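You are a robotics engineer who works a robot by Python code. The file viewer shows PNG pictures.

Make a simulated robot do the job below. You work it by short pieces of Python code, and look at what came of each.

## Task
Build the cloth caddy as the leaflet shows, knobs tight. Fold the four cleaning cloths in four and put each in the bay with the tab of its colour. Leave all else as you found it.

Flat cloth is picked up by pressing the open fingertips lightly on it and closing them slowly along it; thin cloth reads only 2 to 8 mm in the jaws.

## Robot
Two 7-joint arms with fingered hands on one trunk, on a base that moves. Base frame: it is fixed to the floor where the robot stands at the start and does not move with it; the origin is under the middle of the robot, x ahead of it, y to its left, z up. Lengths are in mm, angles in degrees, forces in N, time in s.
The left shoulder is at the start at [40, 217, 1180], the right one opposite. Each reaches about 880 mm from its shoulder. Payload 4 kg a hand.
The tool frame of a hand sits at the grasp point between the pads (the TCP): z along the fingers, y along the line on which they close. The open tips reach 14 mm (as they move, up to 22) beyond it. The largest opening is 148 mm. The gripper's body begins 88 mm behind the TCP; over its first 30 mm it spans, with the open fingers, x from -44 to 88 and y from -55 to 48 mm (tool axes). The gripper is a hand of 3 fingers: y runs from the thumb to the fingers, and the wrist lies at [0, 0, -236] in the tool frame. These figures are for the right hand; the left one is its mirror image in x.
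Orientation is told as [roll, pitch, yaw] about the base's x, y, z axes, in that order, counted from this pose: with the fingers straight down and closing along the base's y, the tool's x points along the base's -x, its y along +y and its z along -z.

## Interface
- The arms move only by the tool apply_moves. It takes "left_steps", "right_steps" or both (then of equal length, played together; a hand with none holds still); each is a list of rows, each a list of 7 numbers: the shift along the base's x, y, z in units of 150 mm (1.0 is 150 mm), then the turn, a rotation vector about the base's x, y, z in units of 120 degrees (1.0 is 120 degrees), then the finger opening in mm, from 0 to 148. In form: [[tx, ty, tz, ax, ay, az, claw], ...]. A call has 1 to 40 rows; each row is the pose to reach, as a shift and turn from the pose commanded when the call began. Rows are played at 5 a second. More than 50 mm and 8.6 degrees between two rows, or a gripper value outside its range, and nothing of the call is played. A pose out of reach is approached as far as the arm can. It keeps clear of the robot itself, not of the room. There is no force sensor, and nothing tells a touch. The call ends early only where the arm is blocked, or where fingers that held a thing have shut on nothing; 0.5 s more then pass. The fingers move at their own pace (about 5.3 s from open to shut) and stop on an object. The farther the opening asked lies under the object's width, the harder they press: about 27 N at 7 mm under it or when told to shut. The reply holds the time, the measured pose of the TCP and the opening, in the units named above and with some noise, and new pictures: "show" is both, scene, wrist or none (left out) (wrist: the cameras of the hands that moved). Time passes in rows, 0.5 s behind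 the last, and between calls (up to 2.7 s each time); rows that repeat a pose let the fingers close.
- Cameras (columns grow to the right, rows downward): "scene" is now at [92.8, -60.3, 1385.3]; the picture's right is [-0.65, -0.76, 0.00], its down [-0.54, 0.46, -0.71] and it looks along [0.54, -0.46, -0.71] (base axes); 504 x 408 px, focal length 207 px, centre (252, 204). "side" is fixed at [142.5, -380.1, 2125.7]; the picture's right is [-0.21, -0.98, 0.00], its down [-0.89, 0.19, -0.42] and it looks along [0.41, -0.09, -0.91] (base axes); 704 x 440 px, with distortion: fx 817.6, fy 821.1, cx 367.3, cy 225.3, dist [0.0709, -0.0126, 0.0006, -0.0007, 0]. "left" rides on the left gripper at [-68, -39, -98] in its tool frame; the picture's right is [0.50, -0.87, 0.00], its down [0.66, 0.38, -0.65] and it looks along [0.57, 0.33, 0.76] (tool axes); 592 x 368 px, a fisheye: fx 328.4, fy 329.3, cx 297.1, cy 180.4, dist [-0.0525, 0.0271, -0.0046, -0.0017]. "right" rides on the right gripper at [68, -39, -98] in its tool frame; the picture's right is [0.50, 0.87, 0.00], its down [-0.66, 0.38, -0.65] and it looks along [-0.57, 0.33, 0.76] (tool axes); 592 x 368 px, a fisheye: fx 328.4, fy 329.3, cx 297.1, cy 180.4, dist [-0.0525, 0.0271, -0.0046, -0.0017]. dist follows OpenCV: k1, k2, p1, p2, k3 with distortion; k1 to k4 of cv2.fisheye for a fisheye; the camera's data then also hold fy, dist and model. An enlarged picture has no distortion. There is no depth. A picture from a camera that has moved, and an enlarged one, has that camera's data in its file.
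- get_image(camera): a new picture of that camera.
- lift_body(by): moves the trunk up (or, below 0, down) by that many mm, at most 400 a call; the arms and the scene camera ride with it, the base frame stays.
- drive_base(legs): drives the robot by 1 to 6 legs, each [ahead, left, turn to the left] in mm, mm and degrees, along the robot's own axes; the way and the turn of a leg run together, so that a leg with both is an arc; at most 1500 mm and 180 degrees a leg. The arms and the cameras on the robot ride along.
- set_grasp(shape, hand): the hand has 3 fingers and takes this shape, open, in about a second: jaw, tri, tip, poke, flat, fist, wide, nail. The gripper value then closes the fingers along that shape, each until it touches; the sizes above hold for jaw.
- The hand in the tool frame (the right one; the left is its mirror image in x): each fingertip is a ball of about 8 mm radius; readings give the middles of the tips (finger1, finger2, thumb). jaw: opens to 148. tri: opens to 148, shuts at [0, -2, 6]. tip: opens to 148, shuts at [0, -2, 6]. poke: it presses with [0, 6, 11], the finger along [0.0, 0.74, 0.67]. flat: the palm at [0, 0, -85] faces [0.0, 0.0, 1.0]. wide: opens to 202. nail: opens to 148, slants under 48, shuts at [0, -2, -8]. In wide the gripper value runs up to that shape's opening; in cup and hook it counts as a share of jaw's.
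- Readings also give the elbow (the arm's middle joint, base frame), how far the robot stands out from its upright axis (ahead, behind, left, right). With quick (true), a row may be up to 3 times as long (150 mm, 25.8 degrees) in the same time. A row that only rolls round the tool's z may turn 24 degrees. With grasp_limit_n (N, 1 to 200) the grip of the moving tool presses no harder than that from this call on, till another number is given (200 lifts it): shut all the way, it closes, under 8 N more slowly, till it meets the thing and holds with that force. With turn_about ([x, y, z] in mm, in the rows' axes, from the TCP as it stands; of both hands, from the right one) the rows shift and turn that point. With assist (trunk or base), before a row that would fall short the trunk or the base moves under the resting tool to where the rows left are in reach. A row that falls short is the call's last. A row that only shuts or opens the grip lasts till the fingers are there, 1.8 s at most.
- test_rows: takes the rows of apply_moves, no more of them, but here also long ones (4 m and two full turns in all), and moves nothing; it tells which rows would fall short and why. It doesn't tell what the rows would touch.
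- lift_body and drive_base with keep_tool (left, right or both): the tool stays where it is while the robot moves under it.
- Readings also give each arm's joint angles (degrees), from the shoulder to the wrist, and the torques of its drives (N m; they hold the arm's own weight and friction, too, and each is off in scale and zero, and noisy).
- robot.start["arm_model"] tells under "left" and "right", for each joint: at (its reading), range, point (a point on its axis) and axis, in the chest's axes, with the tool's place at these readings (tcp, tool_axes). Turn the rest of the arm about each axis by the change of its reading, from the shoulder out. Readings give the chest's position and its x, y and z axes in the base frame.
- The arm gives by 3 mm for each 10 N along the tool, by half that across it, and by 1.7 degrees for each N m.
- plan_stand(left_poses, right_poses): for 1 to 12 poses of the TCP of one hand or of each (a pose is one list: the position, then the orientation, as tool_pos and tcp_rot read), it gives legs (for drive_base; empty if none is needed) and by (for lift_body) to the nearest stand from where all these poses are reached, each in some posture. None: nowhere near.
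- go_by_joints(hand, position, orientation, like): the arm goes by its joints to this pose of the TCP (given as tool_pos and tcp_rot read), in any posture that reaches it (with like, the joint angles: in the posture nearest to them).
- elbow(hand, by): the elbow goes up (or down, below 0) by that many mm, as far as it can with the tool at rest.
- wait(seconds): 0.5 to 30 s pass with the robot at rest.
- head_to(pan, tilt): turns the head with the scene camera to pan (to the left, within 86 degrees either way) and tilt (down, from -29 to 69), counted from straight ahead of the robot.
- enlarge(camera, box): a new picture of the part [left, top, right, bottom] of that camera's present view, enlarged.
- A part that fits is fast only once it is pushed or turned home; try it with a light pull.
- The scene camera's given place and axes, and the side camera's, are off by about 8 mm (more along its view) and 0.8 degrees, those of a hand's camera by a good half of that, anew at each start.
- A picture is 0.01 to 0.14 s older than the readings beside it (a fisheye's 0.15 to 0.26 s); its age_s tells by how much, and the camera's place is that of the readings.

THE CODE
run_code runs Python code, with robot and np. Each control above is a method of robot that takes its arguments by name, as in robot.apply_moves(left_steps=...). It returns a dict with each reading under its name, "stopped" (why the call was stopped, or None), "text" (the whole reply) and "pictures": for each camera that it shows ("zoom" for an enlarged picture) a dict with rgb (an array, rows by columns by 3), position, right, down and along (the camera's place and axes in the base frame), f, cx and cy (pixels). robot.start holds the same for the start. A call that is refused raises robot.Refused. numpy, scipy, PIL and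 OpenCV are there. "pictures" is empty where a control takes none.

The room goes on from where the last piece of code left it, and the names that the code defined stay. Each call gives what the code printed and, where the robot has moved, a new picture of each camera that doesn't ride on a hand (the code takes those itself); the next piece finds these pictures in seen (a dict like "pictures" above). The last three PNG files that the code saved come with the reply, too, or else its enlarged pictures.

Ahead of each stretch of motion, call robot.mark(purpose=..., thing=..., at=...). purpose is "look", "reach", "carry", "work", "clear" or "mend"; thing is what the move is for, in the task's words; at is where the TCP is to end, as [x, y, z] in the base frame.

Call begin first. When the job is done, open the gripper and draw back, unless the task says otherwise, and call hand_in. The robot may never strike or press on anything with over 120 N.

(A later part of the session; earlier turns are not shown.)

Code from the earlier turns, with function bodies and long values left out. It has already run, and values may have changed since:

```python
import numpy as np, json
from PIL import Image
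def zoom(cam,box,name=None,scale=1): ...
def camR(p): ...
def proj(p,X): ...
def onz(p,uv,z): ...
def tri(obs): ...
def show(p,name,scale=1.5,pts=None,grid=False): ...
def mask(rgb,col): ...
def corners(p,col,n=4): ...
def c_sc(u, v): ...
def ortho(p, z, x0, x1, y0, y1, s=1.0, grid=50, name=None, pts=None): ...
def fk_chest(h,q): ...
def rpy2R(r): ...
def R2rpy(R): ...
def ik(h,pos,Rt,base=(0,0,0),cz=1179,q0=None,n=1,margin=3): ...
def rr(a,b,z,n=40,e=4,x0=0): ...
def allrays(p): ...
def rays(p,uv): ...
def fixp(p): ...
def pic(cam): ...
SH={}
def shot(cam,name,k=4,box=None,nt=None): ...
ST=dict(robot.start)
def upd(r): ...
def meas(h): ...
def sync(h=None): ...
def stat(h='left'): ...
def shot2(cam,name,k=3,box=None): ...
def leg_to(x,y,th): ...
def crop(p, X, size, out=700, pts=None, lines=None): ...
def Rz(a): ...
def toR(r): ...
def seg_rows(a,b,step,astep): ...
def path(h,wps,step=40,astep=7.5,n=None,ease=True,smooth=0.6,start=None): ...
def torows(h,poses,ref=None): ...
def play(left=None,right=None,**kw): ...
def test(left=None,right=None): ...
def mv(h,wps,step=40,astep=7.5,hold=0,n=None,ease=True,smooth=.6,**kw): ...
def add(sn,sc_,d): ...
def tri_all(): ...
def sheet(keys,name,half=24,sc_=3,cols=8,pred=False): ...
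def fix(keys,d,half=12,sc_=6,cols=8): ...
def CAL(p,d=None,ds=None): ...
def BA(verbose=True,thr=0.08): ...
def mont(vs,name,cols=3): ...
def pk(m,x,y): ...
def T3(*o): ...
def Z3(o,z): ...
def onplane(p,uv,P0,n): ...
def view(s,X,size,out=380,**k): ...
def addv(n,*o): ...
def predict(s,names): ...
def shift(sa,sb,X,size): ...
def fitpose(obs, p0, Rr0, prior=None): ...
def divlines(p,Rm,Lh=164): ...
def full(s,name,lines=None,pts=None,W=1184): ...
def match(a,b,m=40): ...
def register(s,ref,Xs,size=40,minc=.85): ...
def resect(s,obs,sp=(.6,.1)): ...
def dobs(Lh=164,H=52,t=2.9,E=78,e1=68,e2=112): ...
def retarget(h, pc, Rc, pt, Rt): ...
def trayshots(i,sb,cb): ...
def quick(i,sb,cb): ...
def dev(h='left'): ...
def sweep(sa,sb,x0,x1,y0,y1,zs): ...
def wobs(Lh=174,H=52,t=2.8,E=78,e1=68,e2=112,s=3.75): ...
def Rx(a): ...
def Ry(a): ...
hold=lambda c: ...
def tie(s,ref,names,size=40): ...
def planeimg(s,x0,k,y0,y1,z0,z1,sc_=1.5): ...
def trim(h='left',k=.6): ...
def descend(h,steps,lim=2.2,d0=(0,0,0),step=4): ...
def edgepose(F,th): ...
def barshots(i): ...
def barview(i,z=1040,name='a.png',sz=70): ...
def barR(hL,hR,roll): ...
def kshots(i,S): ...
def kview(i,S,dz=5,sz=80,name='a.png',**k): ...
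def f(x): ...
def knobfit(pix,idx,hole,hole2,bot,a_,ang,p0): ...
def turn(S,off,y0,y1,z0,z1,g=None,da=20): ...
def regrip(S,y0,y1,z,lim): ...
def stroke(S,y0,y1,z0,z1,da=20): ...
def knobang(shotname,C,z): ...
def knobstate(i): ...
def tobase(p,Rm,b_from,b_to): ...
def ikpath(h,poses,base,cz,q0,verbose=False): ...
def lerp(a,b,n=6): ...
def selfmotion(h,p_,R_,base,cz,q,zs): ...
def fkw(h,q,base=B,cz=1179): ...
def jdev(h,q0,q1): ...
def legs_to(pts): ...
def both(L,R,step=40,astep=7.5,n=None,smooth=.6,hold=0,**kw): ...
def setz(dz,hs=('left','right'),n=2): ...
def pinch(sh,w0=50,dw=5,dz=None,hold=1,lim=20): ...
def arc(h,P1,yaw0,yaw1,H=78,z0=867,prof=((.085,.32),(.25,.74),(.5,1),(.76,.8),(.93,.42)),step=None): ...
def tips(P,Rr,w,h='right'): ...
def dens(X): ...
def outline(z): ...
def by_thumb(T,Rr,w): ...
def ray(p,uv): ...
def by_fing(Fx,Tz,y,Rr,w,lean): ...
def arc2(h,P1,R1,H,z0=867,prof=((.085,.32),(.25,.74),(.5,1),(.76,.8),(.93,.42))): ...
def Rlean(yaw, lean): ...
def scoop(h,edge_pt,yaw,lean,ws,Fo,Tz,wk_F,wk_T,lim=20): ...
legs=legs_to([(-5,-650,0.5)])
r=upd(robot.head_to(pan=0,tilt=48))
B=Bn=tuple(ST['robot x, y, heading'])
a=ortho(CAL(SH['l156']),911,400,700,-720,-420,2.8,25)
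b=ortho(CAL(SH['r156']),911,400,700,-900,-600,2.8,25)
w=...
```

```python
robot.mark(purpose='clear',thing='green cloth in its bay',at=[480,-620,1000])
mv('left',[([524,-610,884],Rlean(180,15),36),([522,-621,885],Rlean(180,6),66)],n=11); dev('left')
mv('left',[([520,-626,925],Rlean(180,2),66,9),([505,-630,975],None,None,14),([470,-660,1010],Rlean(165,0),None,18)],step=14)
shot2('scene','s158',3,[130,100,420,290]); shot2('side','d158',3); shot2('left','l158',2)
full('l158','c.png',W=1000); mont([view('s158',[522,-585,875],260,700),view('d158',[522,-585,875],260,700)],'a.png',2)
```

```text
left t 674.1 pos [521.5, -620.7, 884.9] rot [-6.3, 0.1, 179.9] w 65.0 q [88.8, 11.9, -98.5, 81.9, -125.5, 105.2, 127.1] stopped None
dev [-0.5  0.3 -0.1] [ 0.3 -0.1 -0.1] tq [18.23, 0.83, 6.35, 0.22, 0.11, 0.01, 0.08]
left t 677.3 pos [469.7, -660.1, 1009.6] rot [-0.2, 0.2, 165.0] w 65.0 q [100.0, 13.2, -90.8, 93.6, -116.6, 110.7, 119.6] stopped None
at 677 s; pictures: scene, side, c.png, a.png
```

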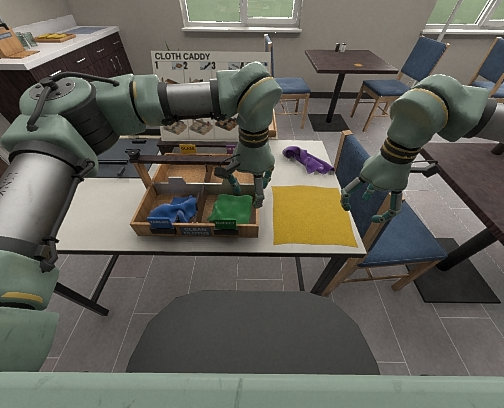

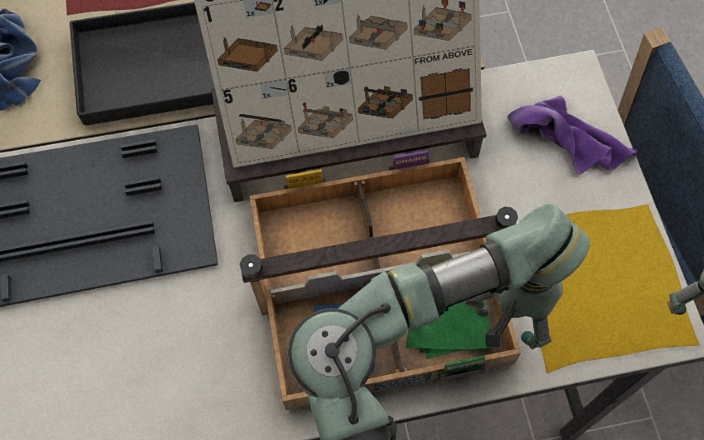

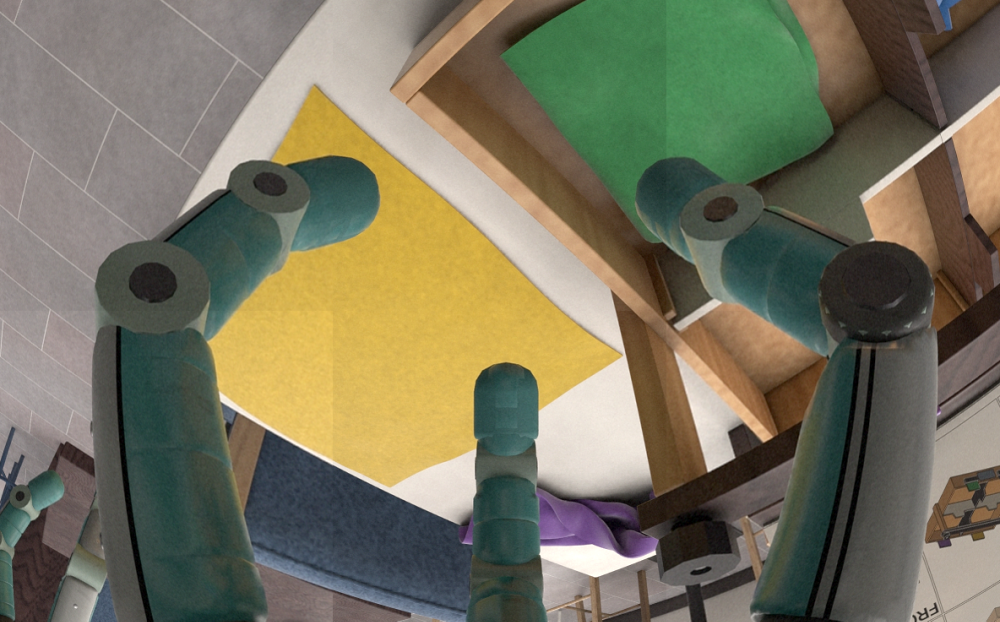

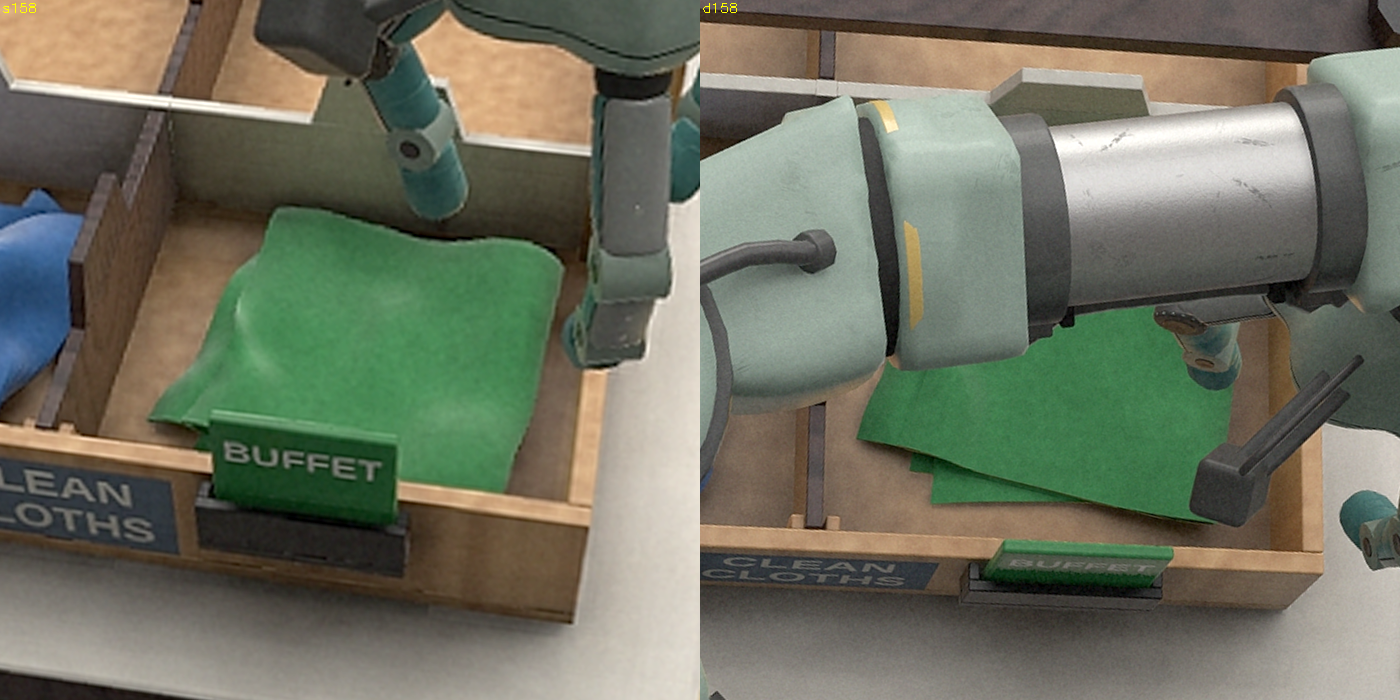

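```python
shot2('scene','s159',3,[250,110,480,310]); shot2('right','r159',2)
a=ortho(CAL(SH['s159']),853,340,1000,-1150,-650,1.6,50); b=ortho(CAL(SH['d158']),853,340,1000,-1150,-650,1.6,50)
Image.fromarray(np.hstack([a,b])).save('b.png')
mont([view('s159',[600,-1050,850],700,600),view('d128',[650,-1020,900],600,600),view('l158',[600,-1020,880],600,600)],'a.png',3)
```

```text
at 677 s; pictures: b.png, a.png
```

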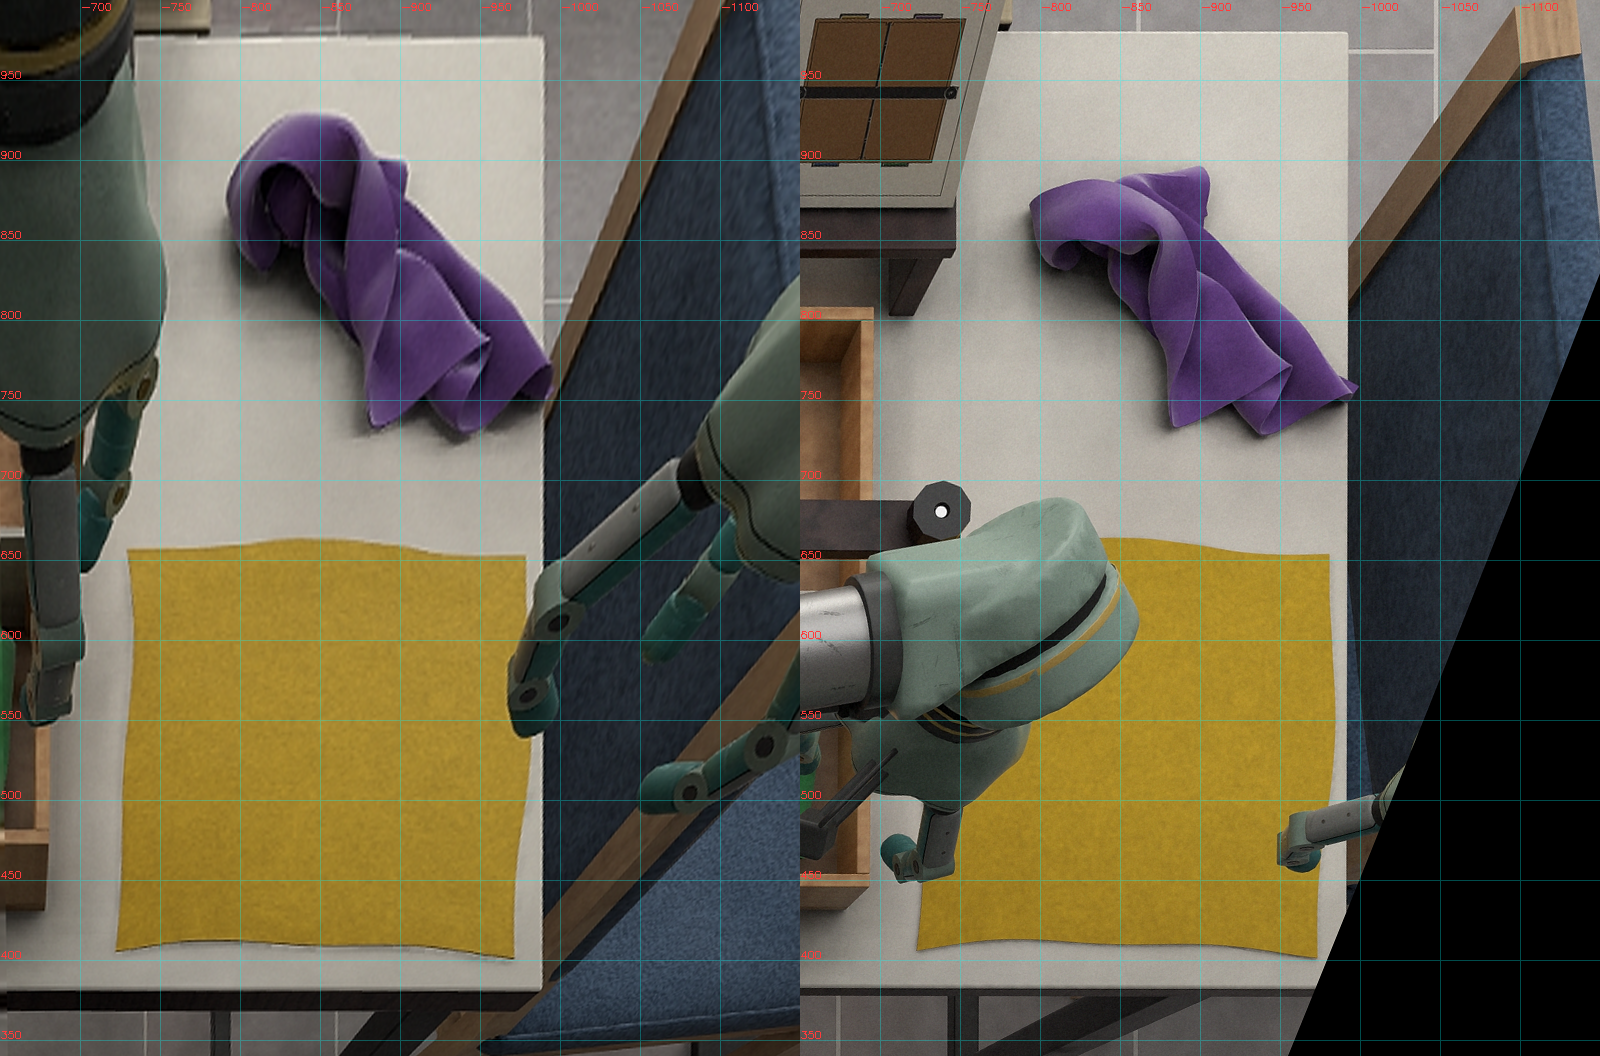

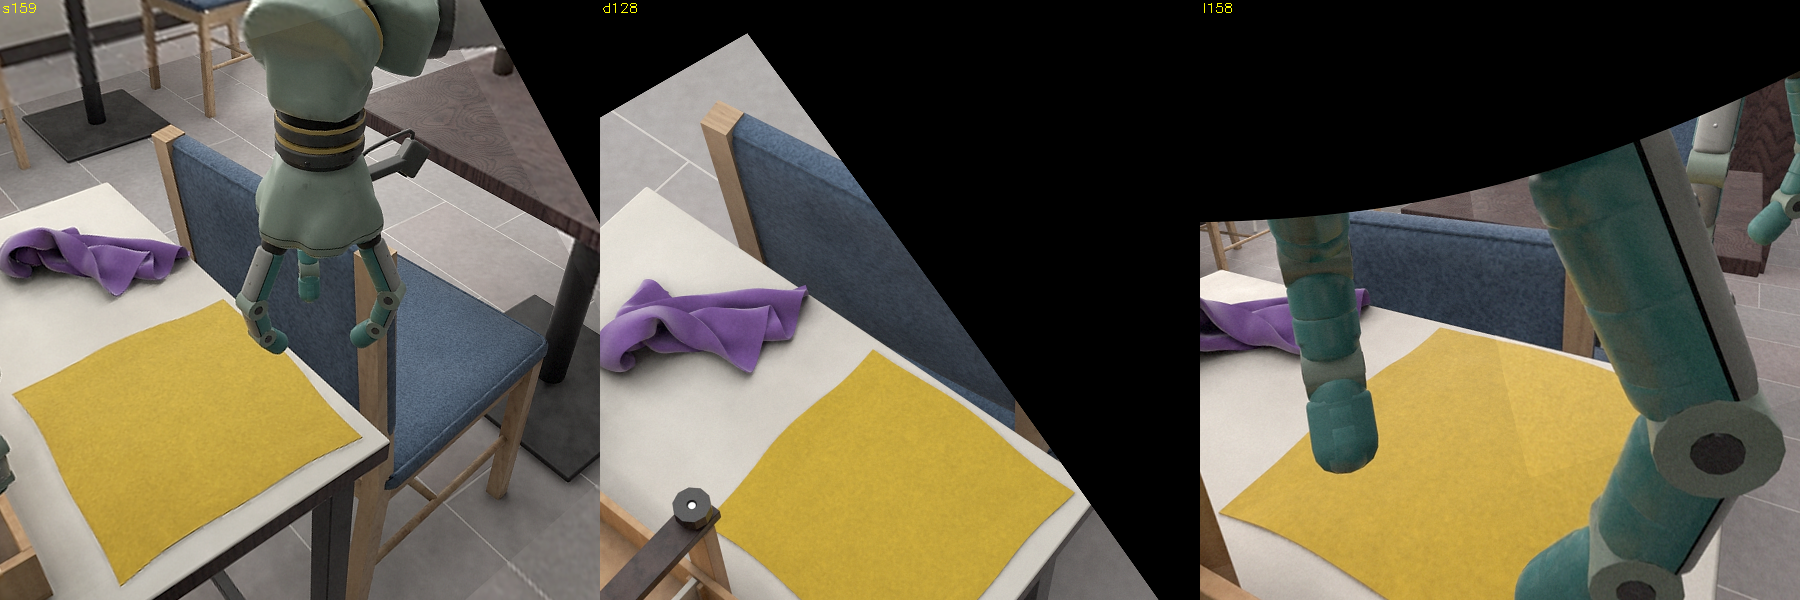

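```python
X,e=T3(('a',169,133),('a',722,118)); print('far post top',X,e)
print('near post top',Z3(('a',376,255),X[2]), Z3(('a',356,256),X[2]))
for z in (950,975,1000): print(z,Z3(('a',1565,236),z),Z3(('a',1360,213),z),Z3(('a',356,256),z))
```

```text
far post top [  937.07 -1077.91   918.58] [0.1, 0.1]
near post top [  544.05 -1113.04   918.58] [  556.09 -1094.42   918.58]
950 [  540.97 -1035.99   950.  ] [  760.05 -1017.94   950.  ] [  524.9 -1065.1   950. ]
975 [ 520.19 -965.98  975.  ] [ 703.65 -950.86  975.  ] [  500.08 -1041.77   975.  ]
1000 [ 499.42 -895.96 1000.  ] [ 647.26 -883.78 1000.  ] [  475.27 -1018.44  1000.  ]
at 677 s; pictures: none, as the robot has not moved
```

```python
def scoop(h,edge0,edge1,yaw,lean,ws,Fo,Tz,wk_F,wk_T):
    """edge0/edge1: point on the table's edge at the start / end; Fo: how far the fingers' middles stand outside it"""
    out=Rz(yaw)@np.array([0,1.,0]); Rr=Rlean(yaw,lean); rows=[]
    for w in ws:
        r=8+w/2; e=np.array(edge1,float)+(np.array(edge0,float)-edge1)*w/ws[0]
        T=np.r_[e,0]+out*(np.interp(w,wk_F,Fo)-1.5*r*np.cos(np.radians(lean))); T[2]=np.interp(w,wk_T,Tz)
        rows.append([by_thumb(T,Rr,w),Rr,float(w)])
    return rows+[rows[-1]]
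ws=list(np.arange(108,2,-5.))+[0.]
def yrows(zl,zr):
    return (scoop('left',[382.5,-755],[382.5,-769],90,23,ws,[6,12,12],[868,zl,zl],[0,22,108],[0,24,108]),
            scoop('right',[382.5,-940],[382.5,-954],90,23,ws,[6,12,12],[868,zr,zr],[0,22,108],[0,24,108]))
SL,SR=yrows(857.3,856.5)
L=[([420,-735,990],Rlean(125,8),90),(SL[0][0]+[0,0,50],SL[0][1],108),(SL[0][0]+[0,0,8],None,None,12),(SL[0][0],None,None,4)]
R=[([400,-940,975],Rlean(75,10),90),(SR[0][0]+[0,0,50],SR[0][1],108),(SR[0][0]+[0,0,8],None,None,12),(SR[0][0],None,None,4)]
a=path('left',L,18); b=path('right',R,18,n=len(a)); test(a+SL,b+SR)
for h,S in (('left',SL),('right',SR)):
    for s_ in (S[0],S[-1]): print(h,s_[0].round(),ik(h,s_[0],s_[1],B,1179,ST[h+'_joint angles']))
```

```text
test: every row is in reach
left fingertips at the last pose, as now bent (base frame): [[362.0, -734.0, 857.0], [362.0, -804.0, 857.0], [418.0, -769.0, 881.0]]
right fingertips at the last pose, as now bent (base frame): [[363.0, -987.0, 857.0], [364.0, -922.0, 858.0], [415.0, -955.0, 880.0]]
left [ 397. -755.  839.] (np.float64(4.9397288225120117e-05), array([  92.19,   -7.77, -116.6 ,  107.65, -143.95,   89.87,   97.29]), array([ 387.53, -519.71, 1181.32]))
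left [ 378. -769.  870.] (np.float64(4.4594322102415703e-05), array([  95.86,  -10.15, -113.35,  109.91, -140.72,   92.82,   98.28]), array([ 382.95, -535.2 , 1205.46]))
right [ 397. -940.  838.] (np.float64(0.0017852137705671267), array([  87.19,   61.92, -117.37,  135.55, -160.05,   79.73,   64.1 ]), array([  223.59, -1186.53,  1158.26]))
right [ 378. -954.  870.] (np.float64(0.00013667994729011526), array([  88.92,   67.9 , -112.99,  140.91, -156.97,   84.17,   58.12]), array([  191.77, -1204.84,  1166.75]))
at 677 s; pictures: scene, side
```

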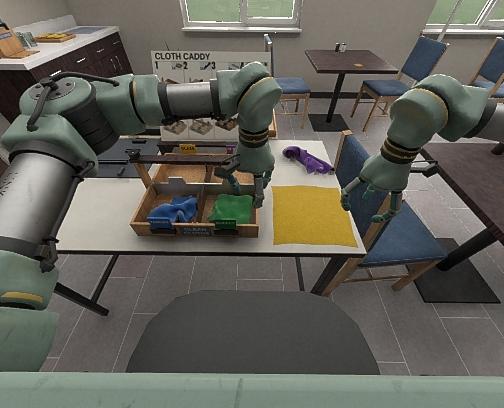

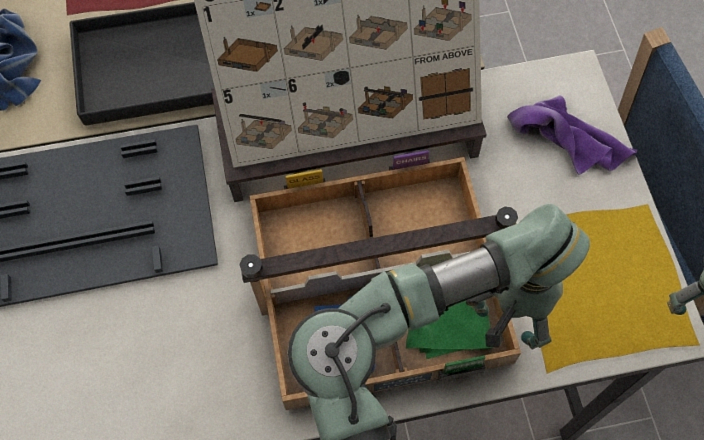

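```python
robot.mark(purpose='reach',thing='yellow cloth: its two near corners',at=[float(v) for v in SR[0][0].round()])
play(left=a,right=b); stat('left'); stat('right'); dl,dr=dev('left'),dev('right')
print(ST['left_fingertips'],ST['right_fingertips'])
for h in ('left','right'):
    P,Rm=meas(h); print(h,'thumb',(P+Rm@np.array(ST[h+'_fingertips'][2])).round(1))
shot2('scene','s160',3,[220,150,460,310]); shot2('right','r160',2); shot2('left','l160',2)
full('l160','a.png',W=850); full('r160','b.png',W=850)
```

```text
left t 681.6 pos [395.7, -755.1, 839.8] rot [-23.2, -0.1, 89.9] w 106.2 q [92.6, -7.5, -115.6, 109.3, -144.8, 91.9, 97.4] stopped None
right t 681.6 pos [396.3, -940.2, 838.7] rot [-23.2, 0.0, 89.9] w 108.0 q [85.9, 62.8, -114.4, 137.3, -160.9, 82.8, 62.5] stopped None
dev [-1.  -0.1  1.2] [ 0.1 -0.2 -0.1] tq [14.17, 0.69, 4.64, -0.37, -0.22, 0.07, 0.04]
dev [-0.4 -0.2  0.9] [-0.  -0.2 -0.1] tq [12.2, 0.53, 6.35, 0.98, -0.38, -0.13, 0.32]
[[-53.4, 31.7, 6.9], [52.3, 30.9, 5.6], [0.2, -62.1, 6.4]] [[53.2, 30.9, 5.8], [-52.9, 30.9, 6.4], [0.4, -62.7, 6.6]]
left thumb [ 455.3 -755.4  858.4]
right thumb [ 456.5 -940.7  857.3]
at 682 s; pictures: scene, side, a.png, b.png
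```

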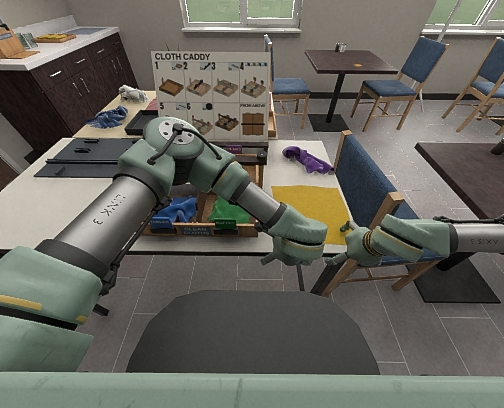

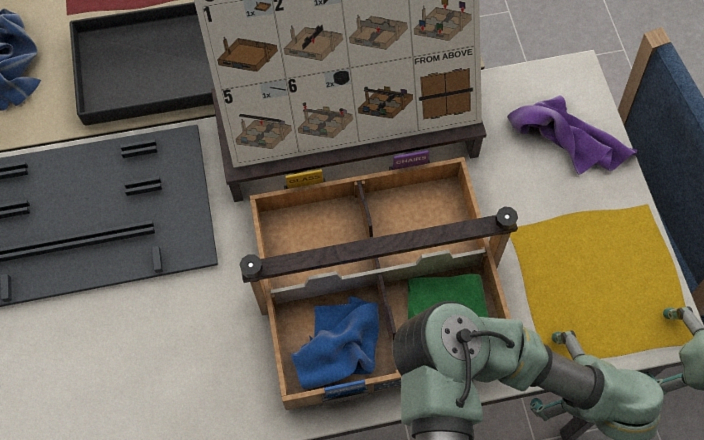

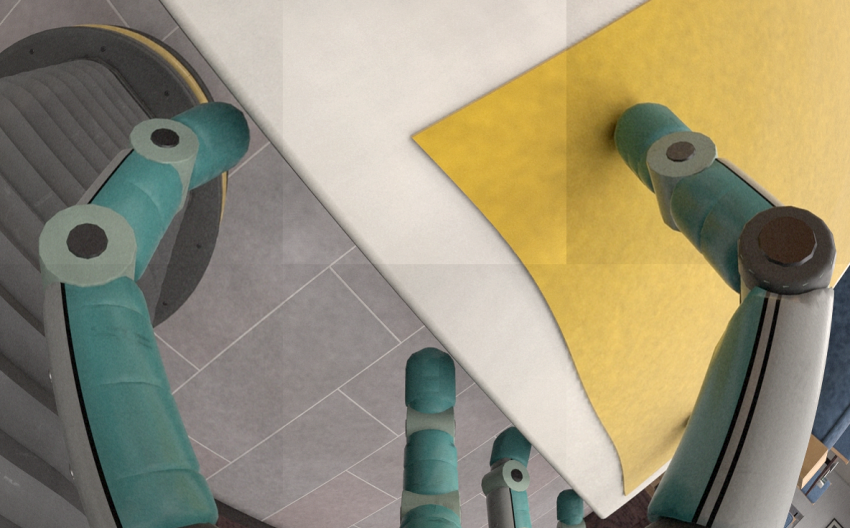

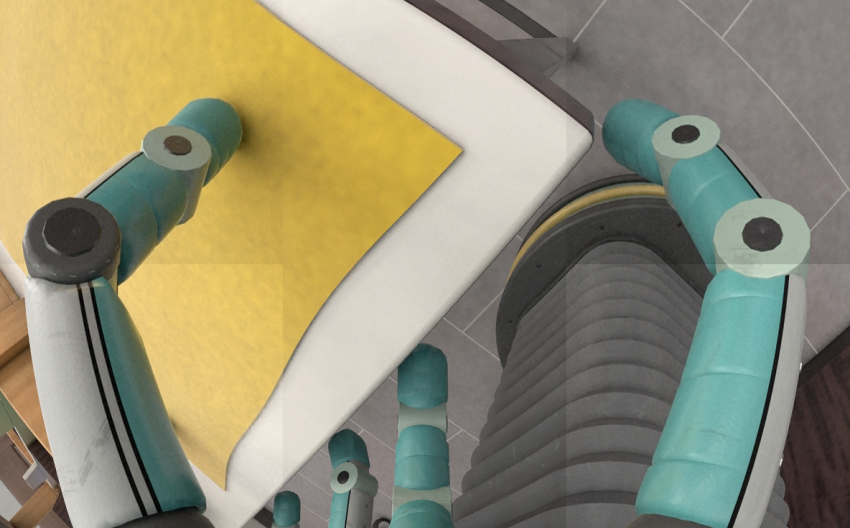

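```python
robot.mark(purpose='work',thing='yellow cloth: pinch its two near corners',at=[float(v) for v in SR[-1][0].round()])
play(left=SL[1:],right=SR[1:],grasp_limit_n=20); stat('left'); stat('right'); dev('left'); dev('right')
shot2('scene','s161',3,[220,150,460,310]); shot2('right','r161',2); shot2('left','l161',2); shot2('side','d161',3)
full('l161','a.png',W=850); full('r161','c.png',W=850); Image.fromarray(np.hstack([np.array(Image.open('a.png')),np.array(Image.open('c.png'))])).save('a.png')
a=ortho(CAL(SH['s161']),853,320,680,-1050,-680,2.2,50); b=ortho(CAL(SH['d161']),853,320,680,-1050,-680,2.2,50)
Image.fromarray(np.hstack([a,b])).save('b.png')
```

```text
left t 686.5 pos [377.5, -769.0, 870.5] rot [-22.9, -0.2, 89.9] w 16.5 q [95.8, -9.7, -111.9, 111.3, -141.8, 95.3, 97.7] stopped None
right t 686.5 pos [377.5, -954.1, 870.3] rot [-23.0, 0.0, 89.9] w 10.8 q [90.1, 68.0, -113.0, 142.5, -157.3, 86.0, 58.3] stopped None
dev [-0.3  0.   0.1] [ 0.2  0.1 -0.1] tq [14.18, 1.36, 5.84, 0.17, -0.27, 0.08, 0.02]
dev [-0.3 -0.1 -0.1] [-0.   0.  -0.1] tq [12.94, 0.02, 7.15, 0.83, -0.55, -0.16, 0.22]
at 687 s; pictures: scene, side, c.png, a.png, b.png
```

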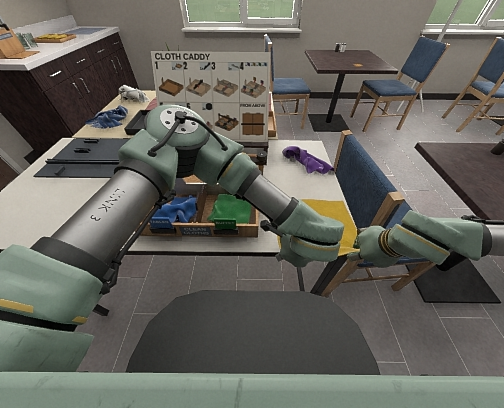

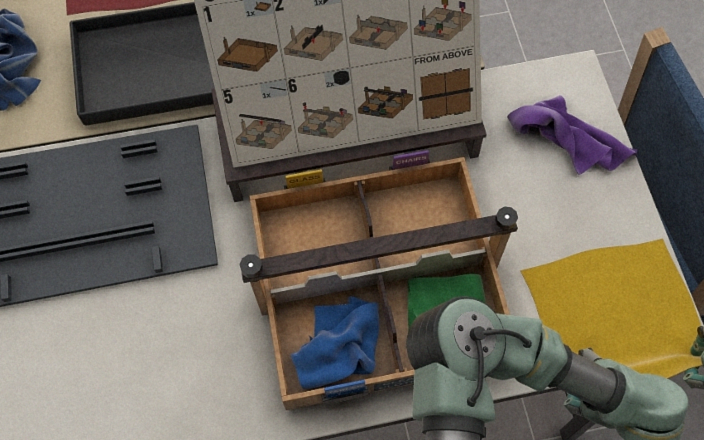

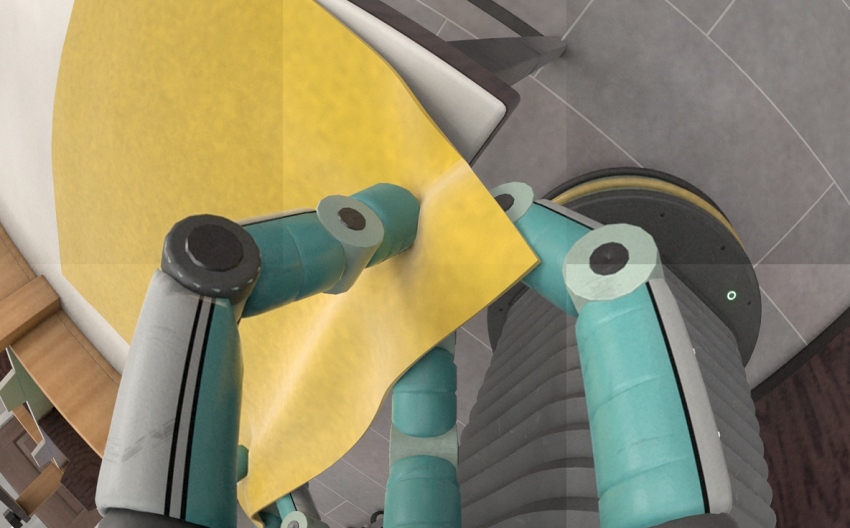

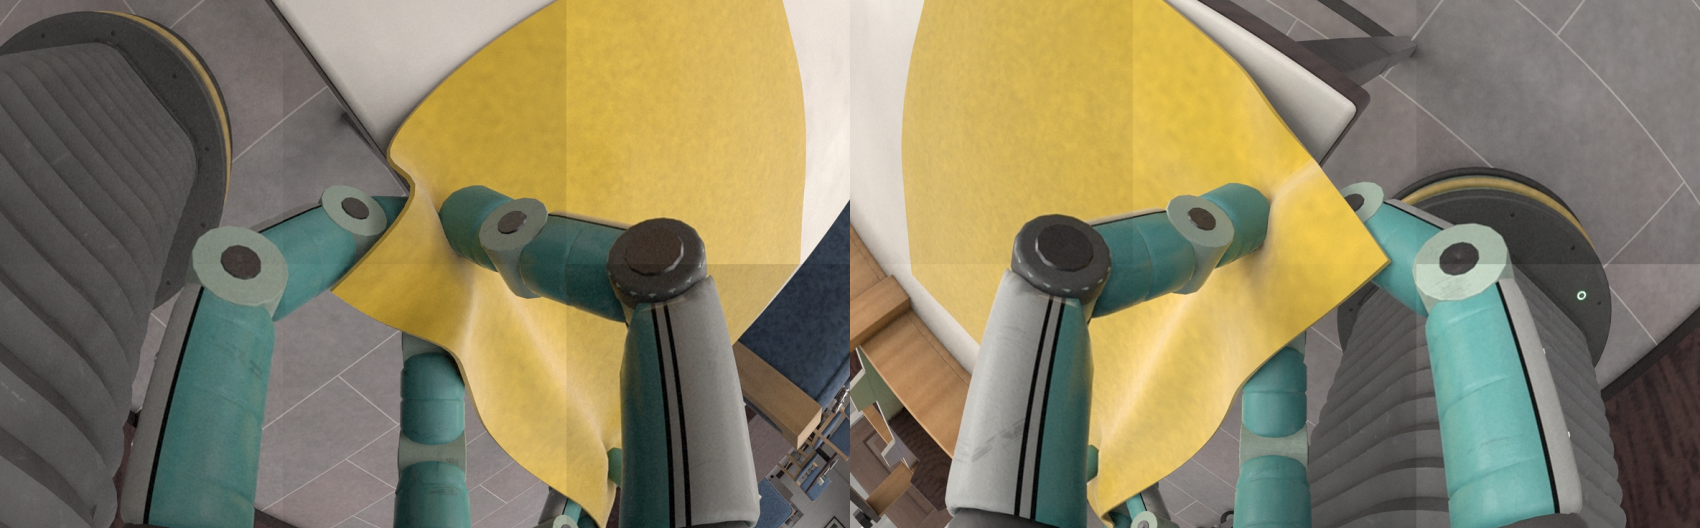

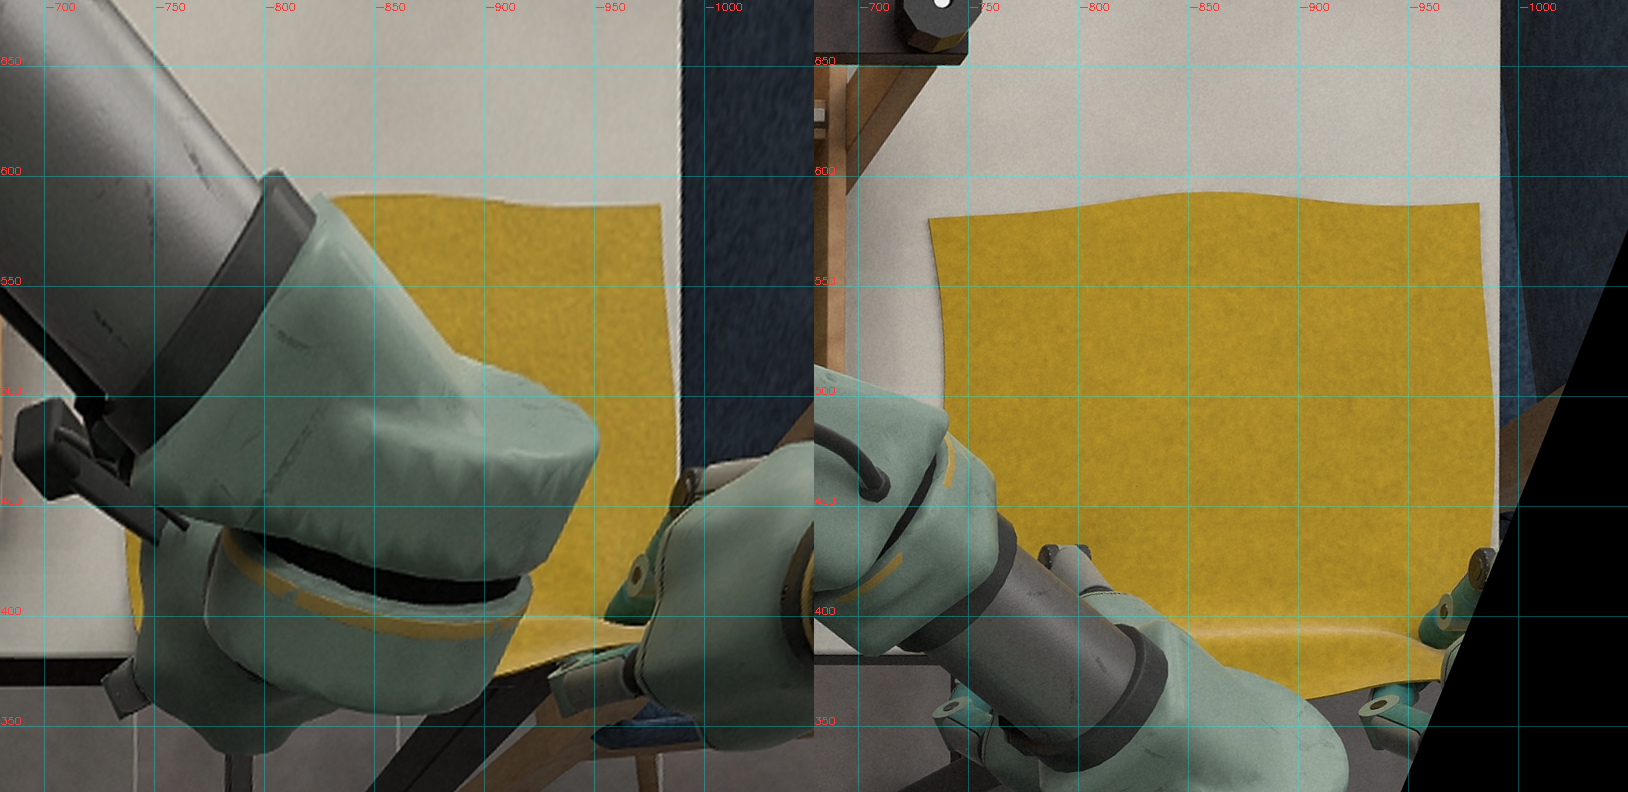

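```python
robot.mark(purpose='work',thing='yellow cloth: draw it into place and fold it in half',at=[485,-978,880])
L=[([334,-800,892],Rlean(90,6),None)]; R=[([324,-985,892],Rlean(90,6),None)]
a=path('left',L,8,3); b=path('right',R,8,3,n=len(a)); test(a,b)
play(left=a,right=b); stat('left'); stat('right')
shot2('scene','s162',3,[220,150,460,310]); shot2('side','d162',3)
a=ortho(CAL(SH['s162']),853,320,680,-1050,-680,2.2,50); b=ortho(CAL(SH['d162']),853,320,680,-1050,-680,2.2,50)
Image.fromarray(np.hstack([a,b])).save('b.png')
```

```text
test: every row is in reach
left fingertips at the last pose, as now bent (base frame): [[332.0, -796.0, 891.0], [331.0, -806.0, 891.0], [345.0, -800.0, 890.0]]
right fingertips at the last pose, as now bent (base frame): [[320.0, -991.0, 889.0], [320.0, -980.0, 889.0], [333.0, -986.0, 890.0]]
left t 689.2 pos [334.1, -800.0, 892.1] rot [-6.1, -0.2, 89.9] w 15.5 q [93.6, -10.2, -102.0, 103.5, -124.1, 95.2, 85.8] stopped None
right t 689.2 pos [323.7, -985.4, 891.7] rot [-5.9, 0.2, 89.9] w 10.5 q [100.4, 73.5, -113.8, 139.8, -131.9, 91.7, 40.5] stopped None
at 689 s; pictures: scene, side, b.png
```

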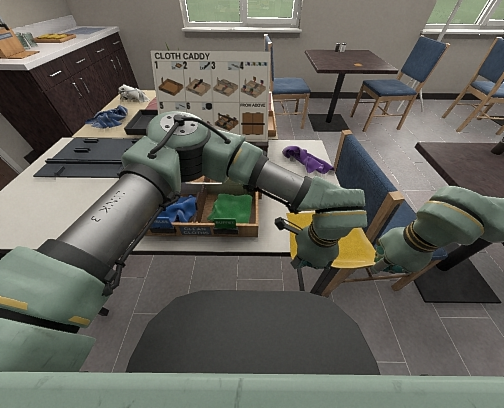

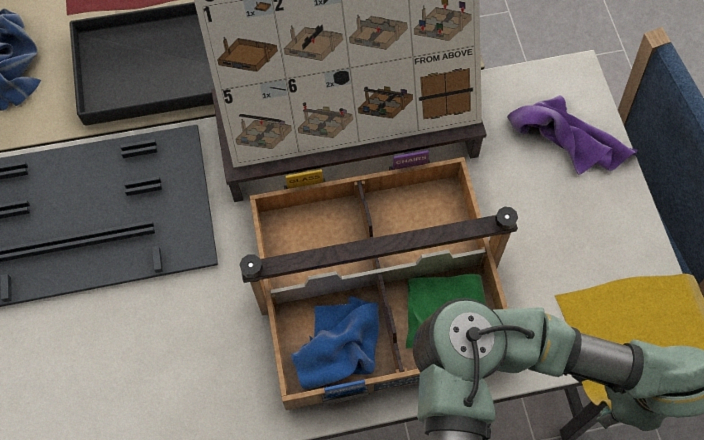

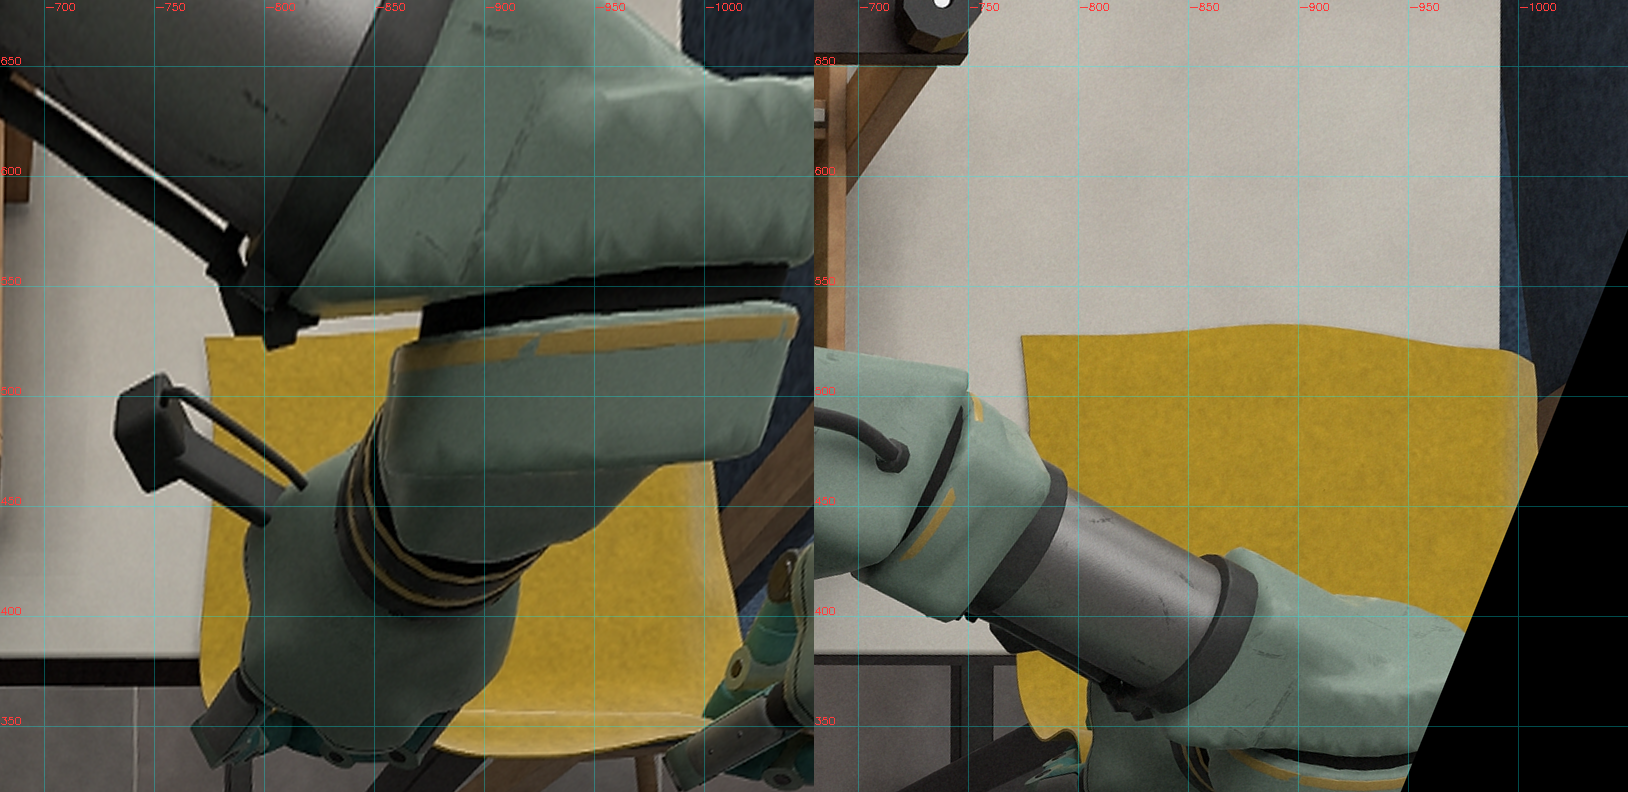

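```python
both([([325,-792,892],None,None)],[([321,-977,892],None,None)],step=5)
shot2('scene','s163',3,[220,150,460,310]); shot2('side','d163',3); shot2('right','r163',2)
a=ortho(CAL(SH['d163']),853,320,600,-1050,-720,2.6,25); b=ortho(CAL(SH['r163']),853,320,600,-1050,-720,2.6,25)
Image.fromarray(np.hstack([a,b])).save('b.png')
```

```text
left t 690.9 pos [325.1, -792.2, 892.2] rot [-6.2, -0.2, 90.0] w 14.5 q [93.6, -9.5, -101.9, 106.4, -124.8, 95.6, 87.9] stopped None
right t 690.9 pos [321.1, -977.1, 892.1] rot [-5.9, 0.2, 89.9] w 10.5 q [99.9, 72.3, -113.3, 140.9, -132.4, 92.1, 42.7] stopped None
at 691 s; pictures: scene, side, b.png
```

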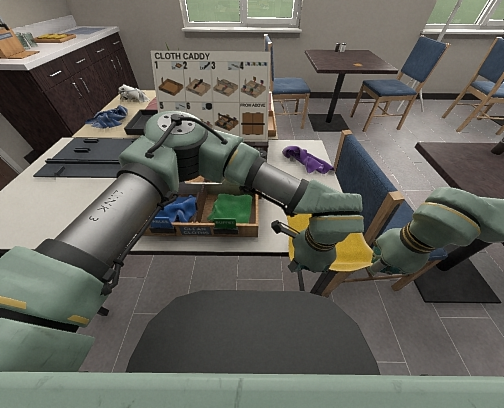

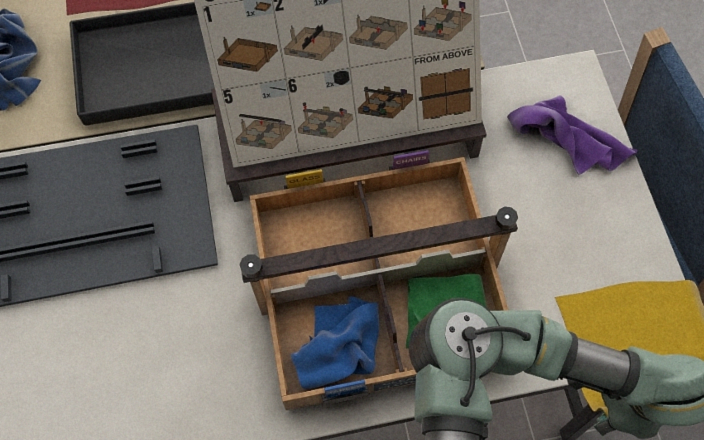

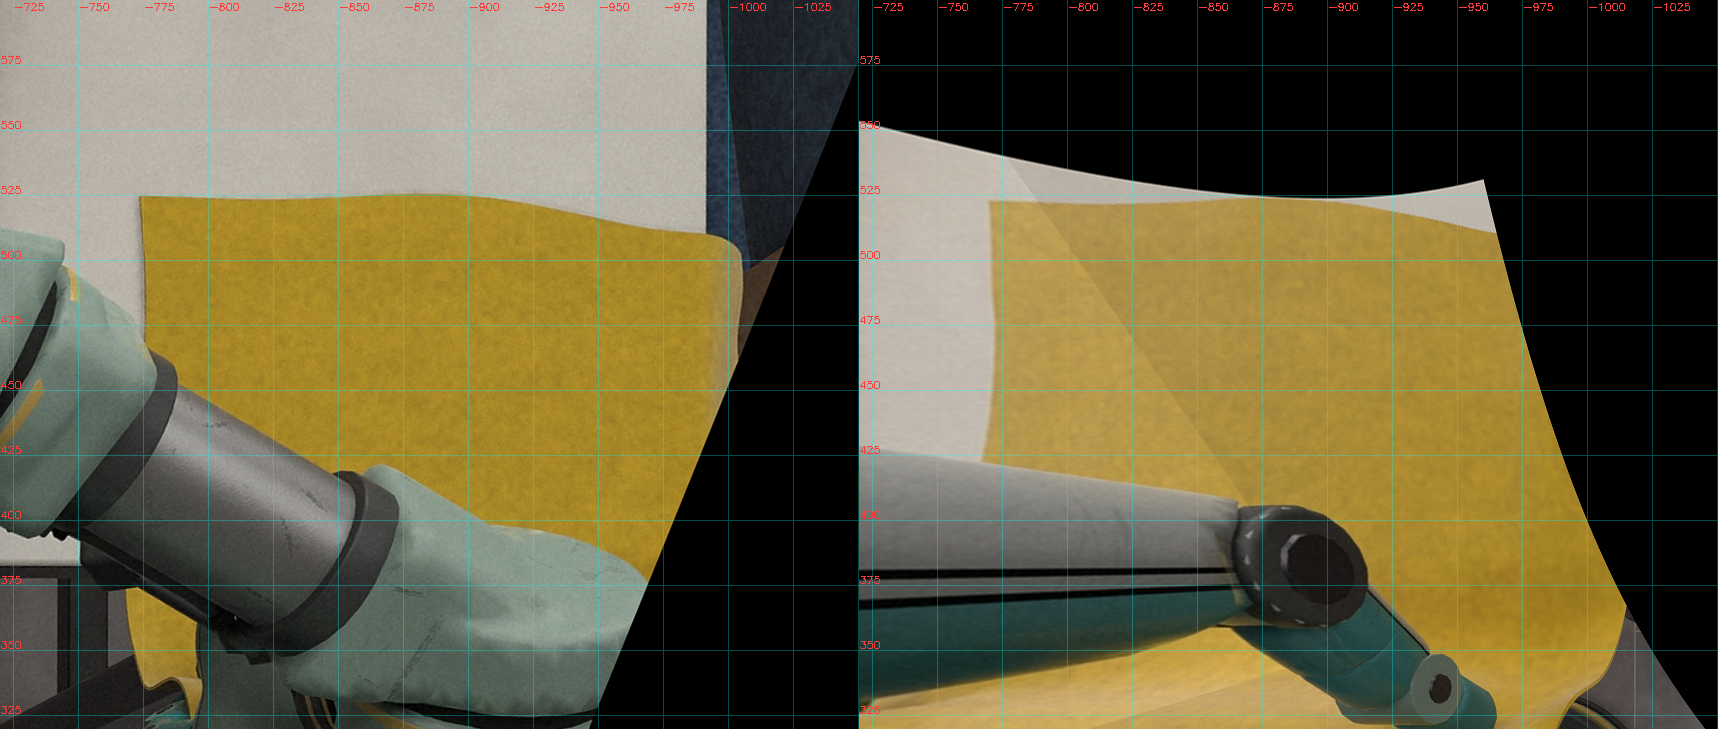

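```python
L=[([352,-793,915],Rlean(89,2),None),([400,-796,927],Rlean(88,-4),None),([445,-799,910],Rlean(87,-10),None),([473,-801,881],Rlean(86,-15),None)]
R=[([345,-978,919],Rlean(89,2),None),([390,-981,932],Rlean(88,-4),None),([436,-984,913],Rlean(87,-10),None),([465,-986,881],Rlean(86,-15),None)]
a=path('left',L,11); b=path('right',R,11,n=len(a)); test(a,b)
play(left=a,right=b); stat('left'); stat('right')
shot2('scene','s164',3,[220,150,460,310]); shot2('side','d164',3); shot2('right','r164',2); shot2('left','l164',2)
a=ortho(CAL(SH['l164']),854,360,560,-900,-730,4,25); b=ortho(CAL(SH['r164']),854,360,560,-1060,-890,4,25)
Image.fromarray(np.hstack([a,b])).save('b.png'); mont([view('s164',[450,-890,860],340,800)],'a.png',1)
```

```text
test: every row is in reach
left fingertips at the last pose, as now bent (base frame): [[471.0, -797.0, 880.0], [469.0, -807.0, 880.0], [483.0, -802.0, 875.0]]
right fingertips at the last pose, as now bent (base frame): [[460.0, -991.0, 879.0], [461.0, -980.0, 879.0], [473.0, -987.0, 876.0]]
left t 695.0 pos [473.4, -802.0, 881.0] rot [14.9, 0.2, 86.1] w 14.5 q [88.8, -16.8, -105.4, 45.3, -100.5, 104.4, 23.0] stopped None
right t 695.0 pos [464.7, -986.0, 880.8] rot [14.8, 0.1, 86.1] w 10.8 q [96.2, 48.1, -112.6, 88.6, -106.4, 100.1, 9.8] stopped None
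at 695 s; pictures: scene, side, b.png, a.png
```

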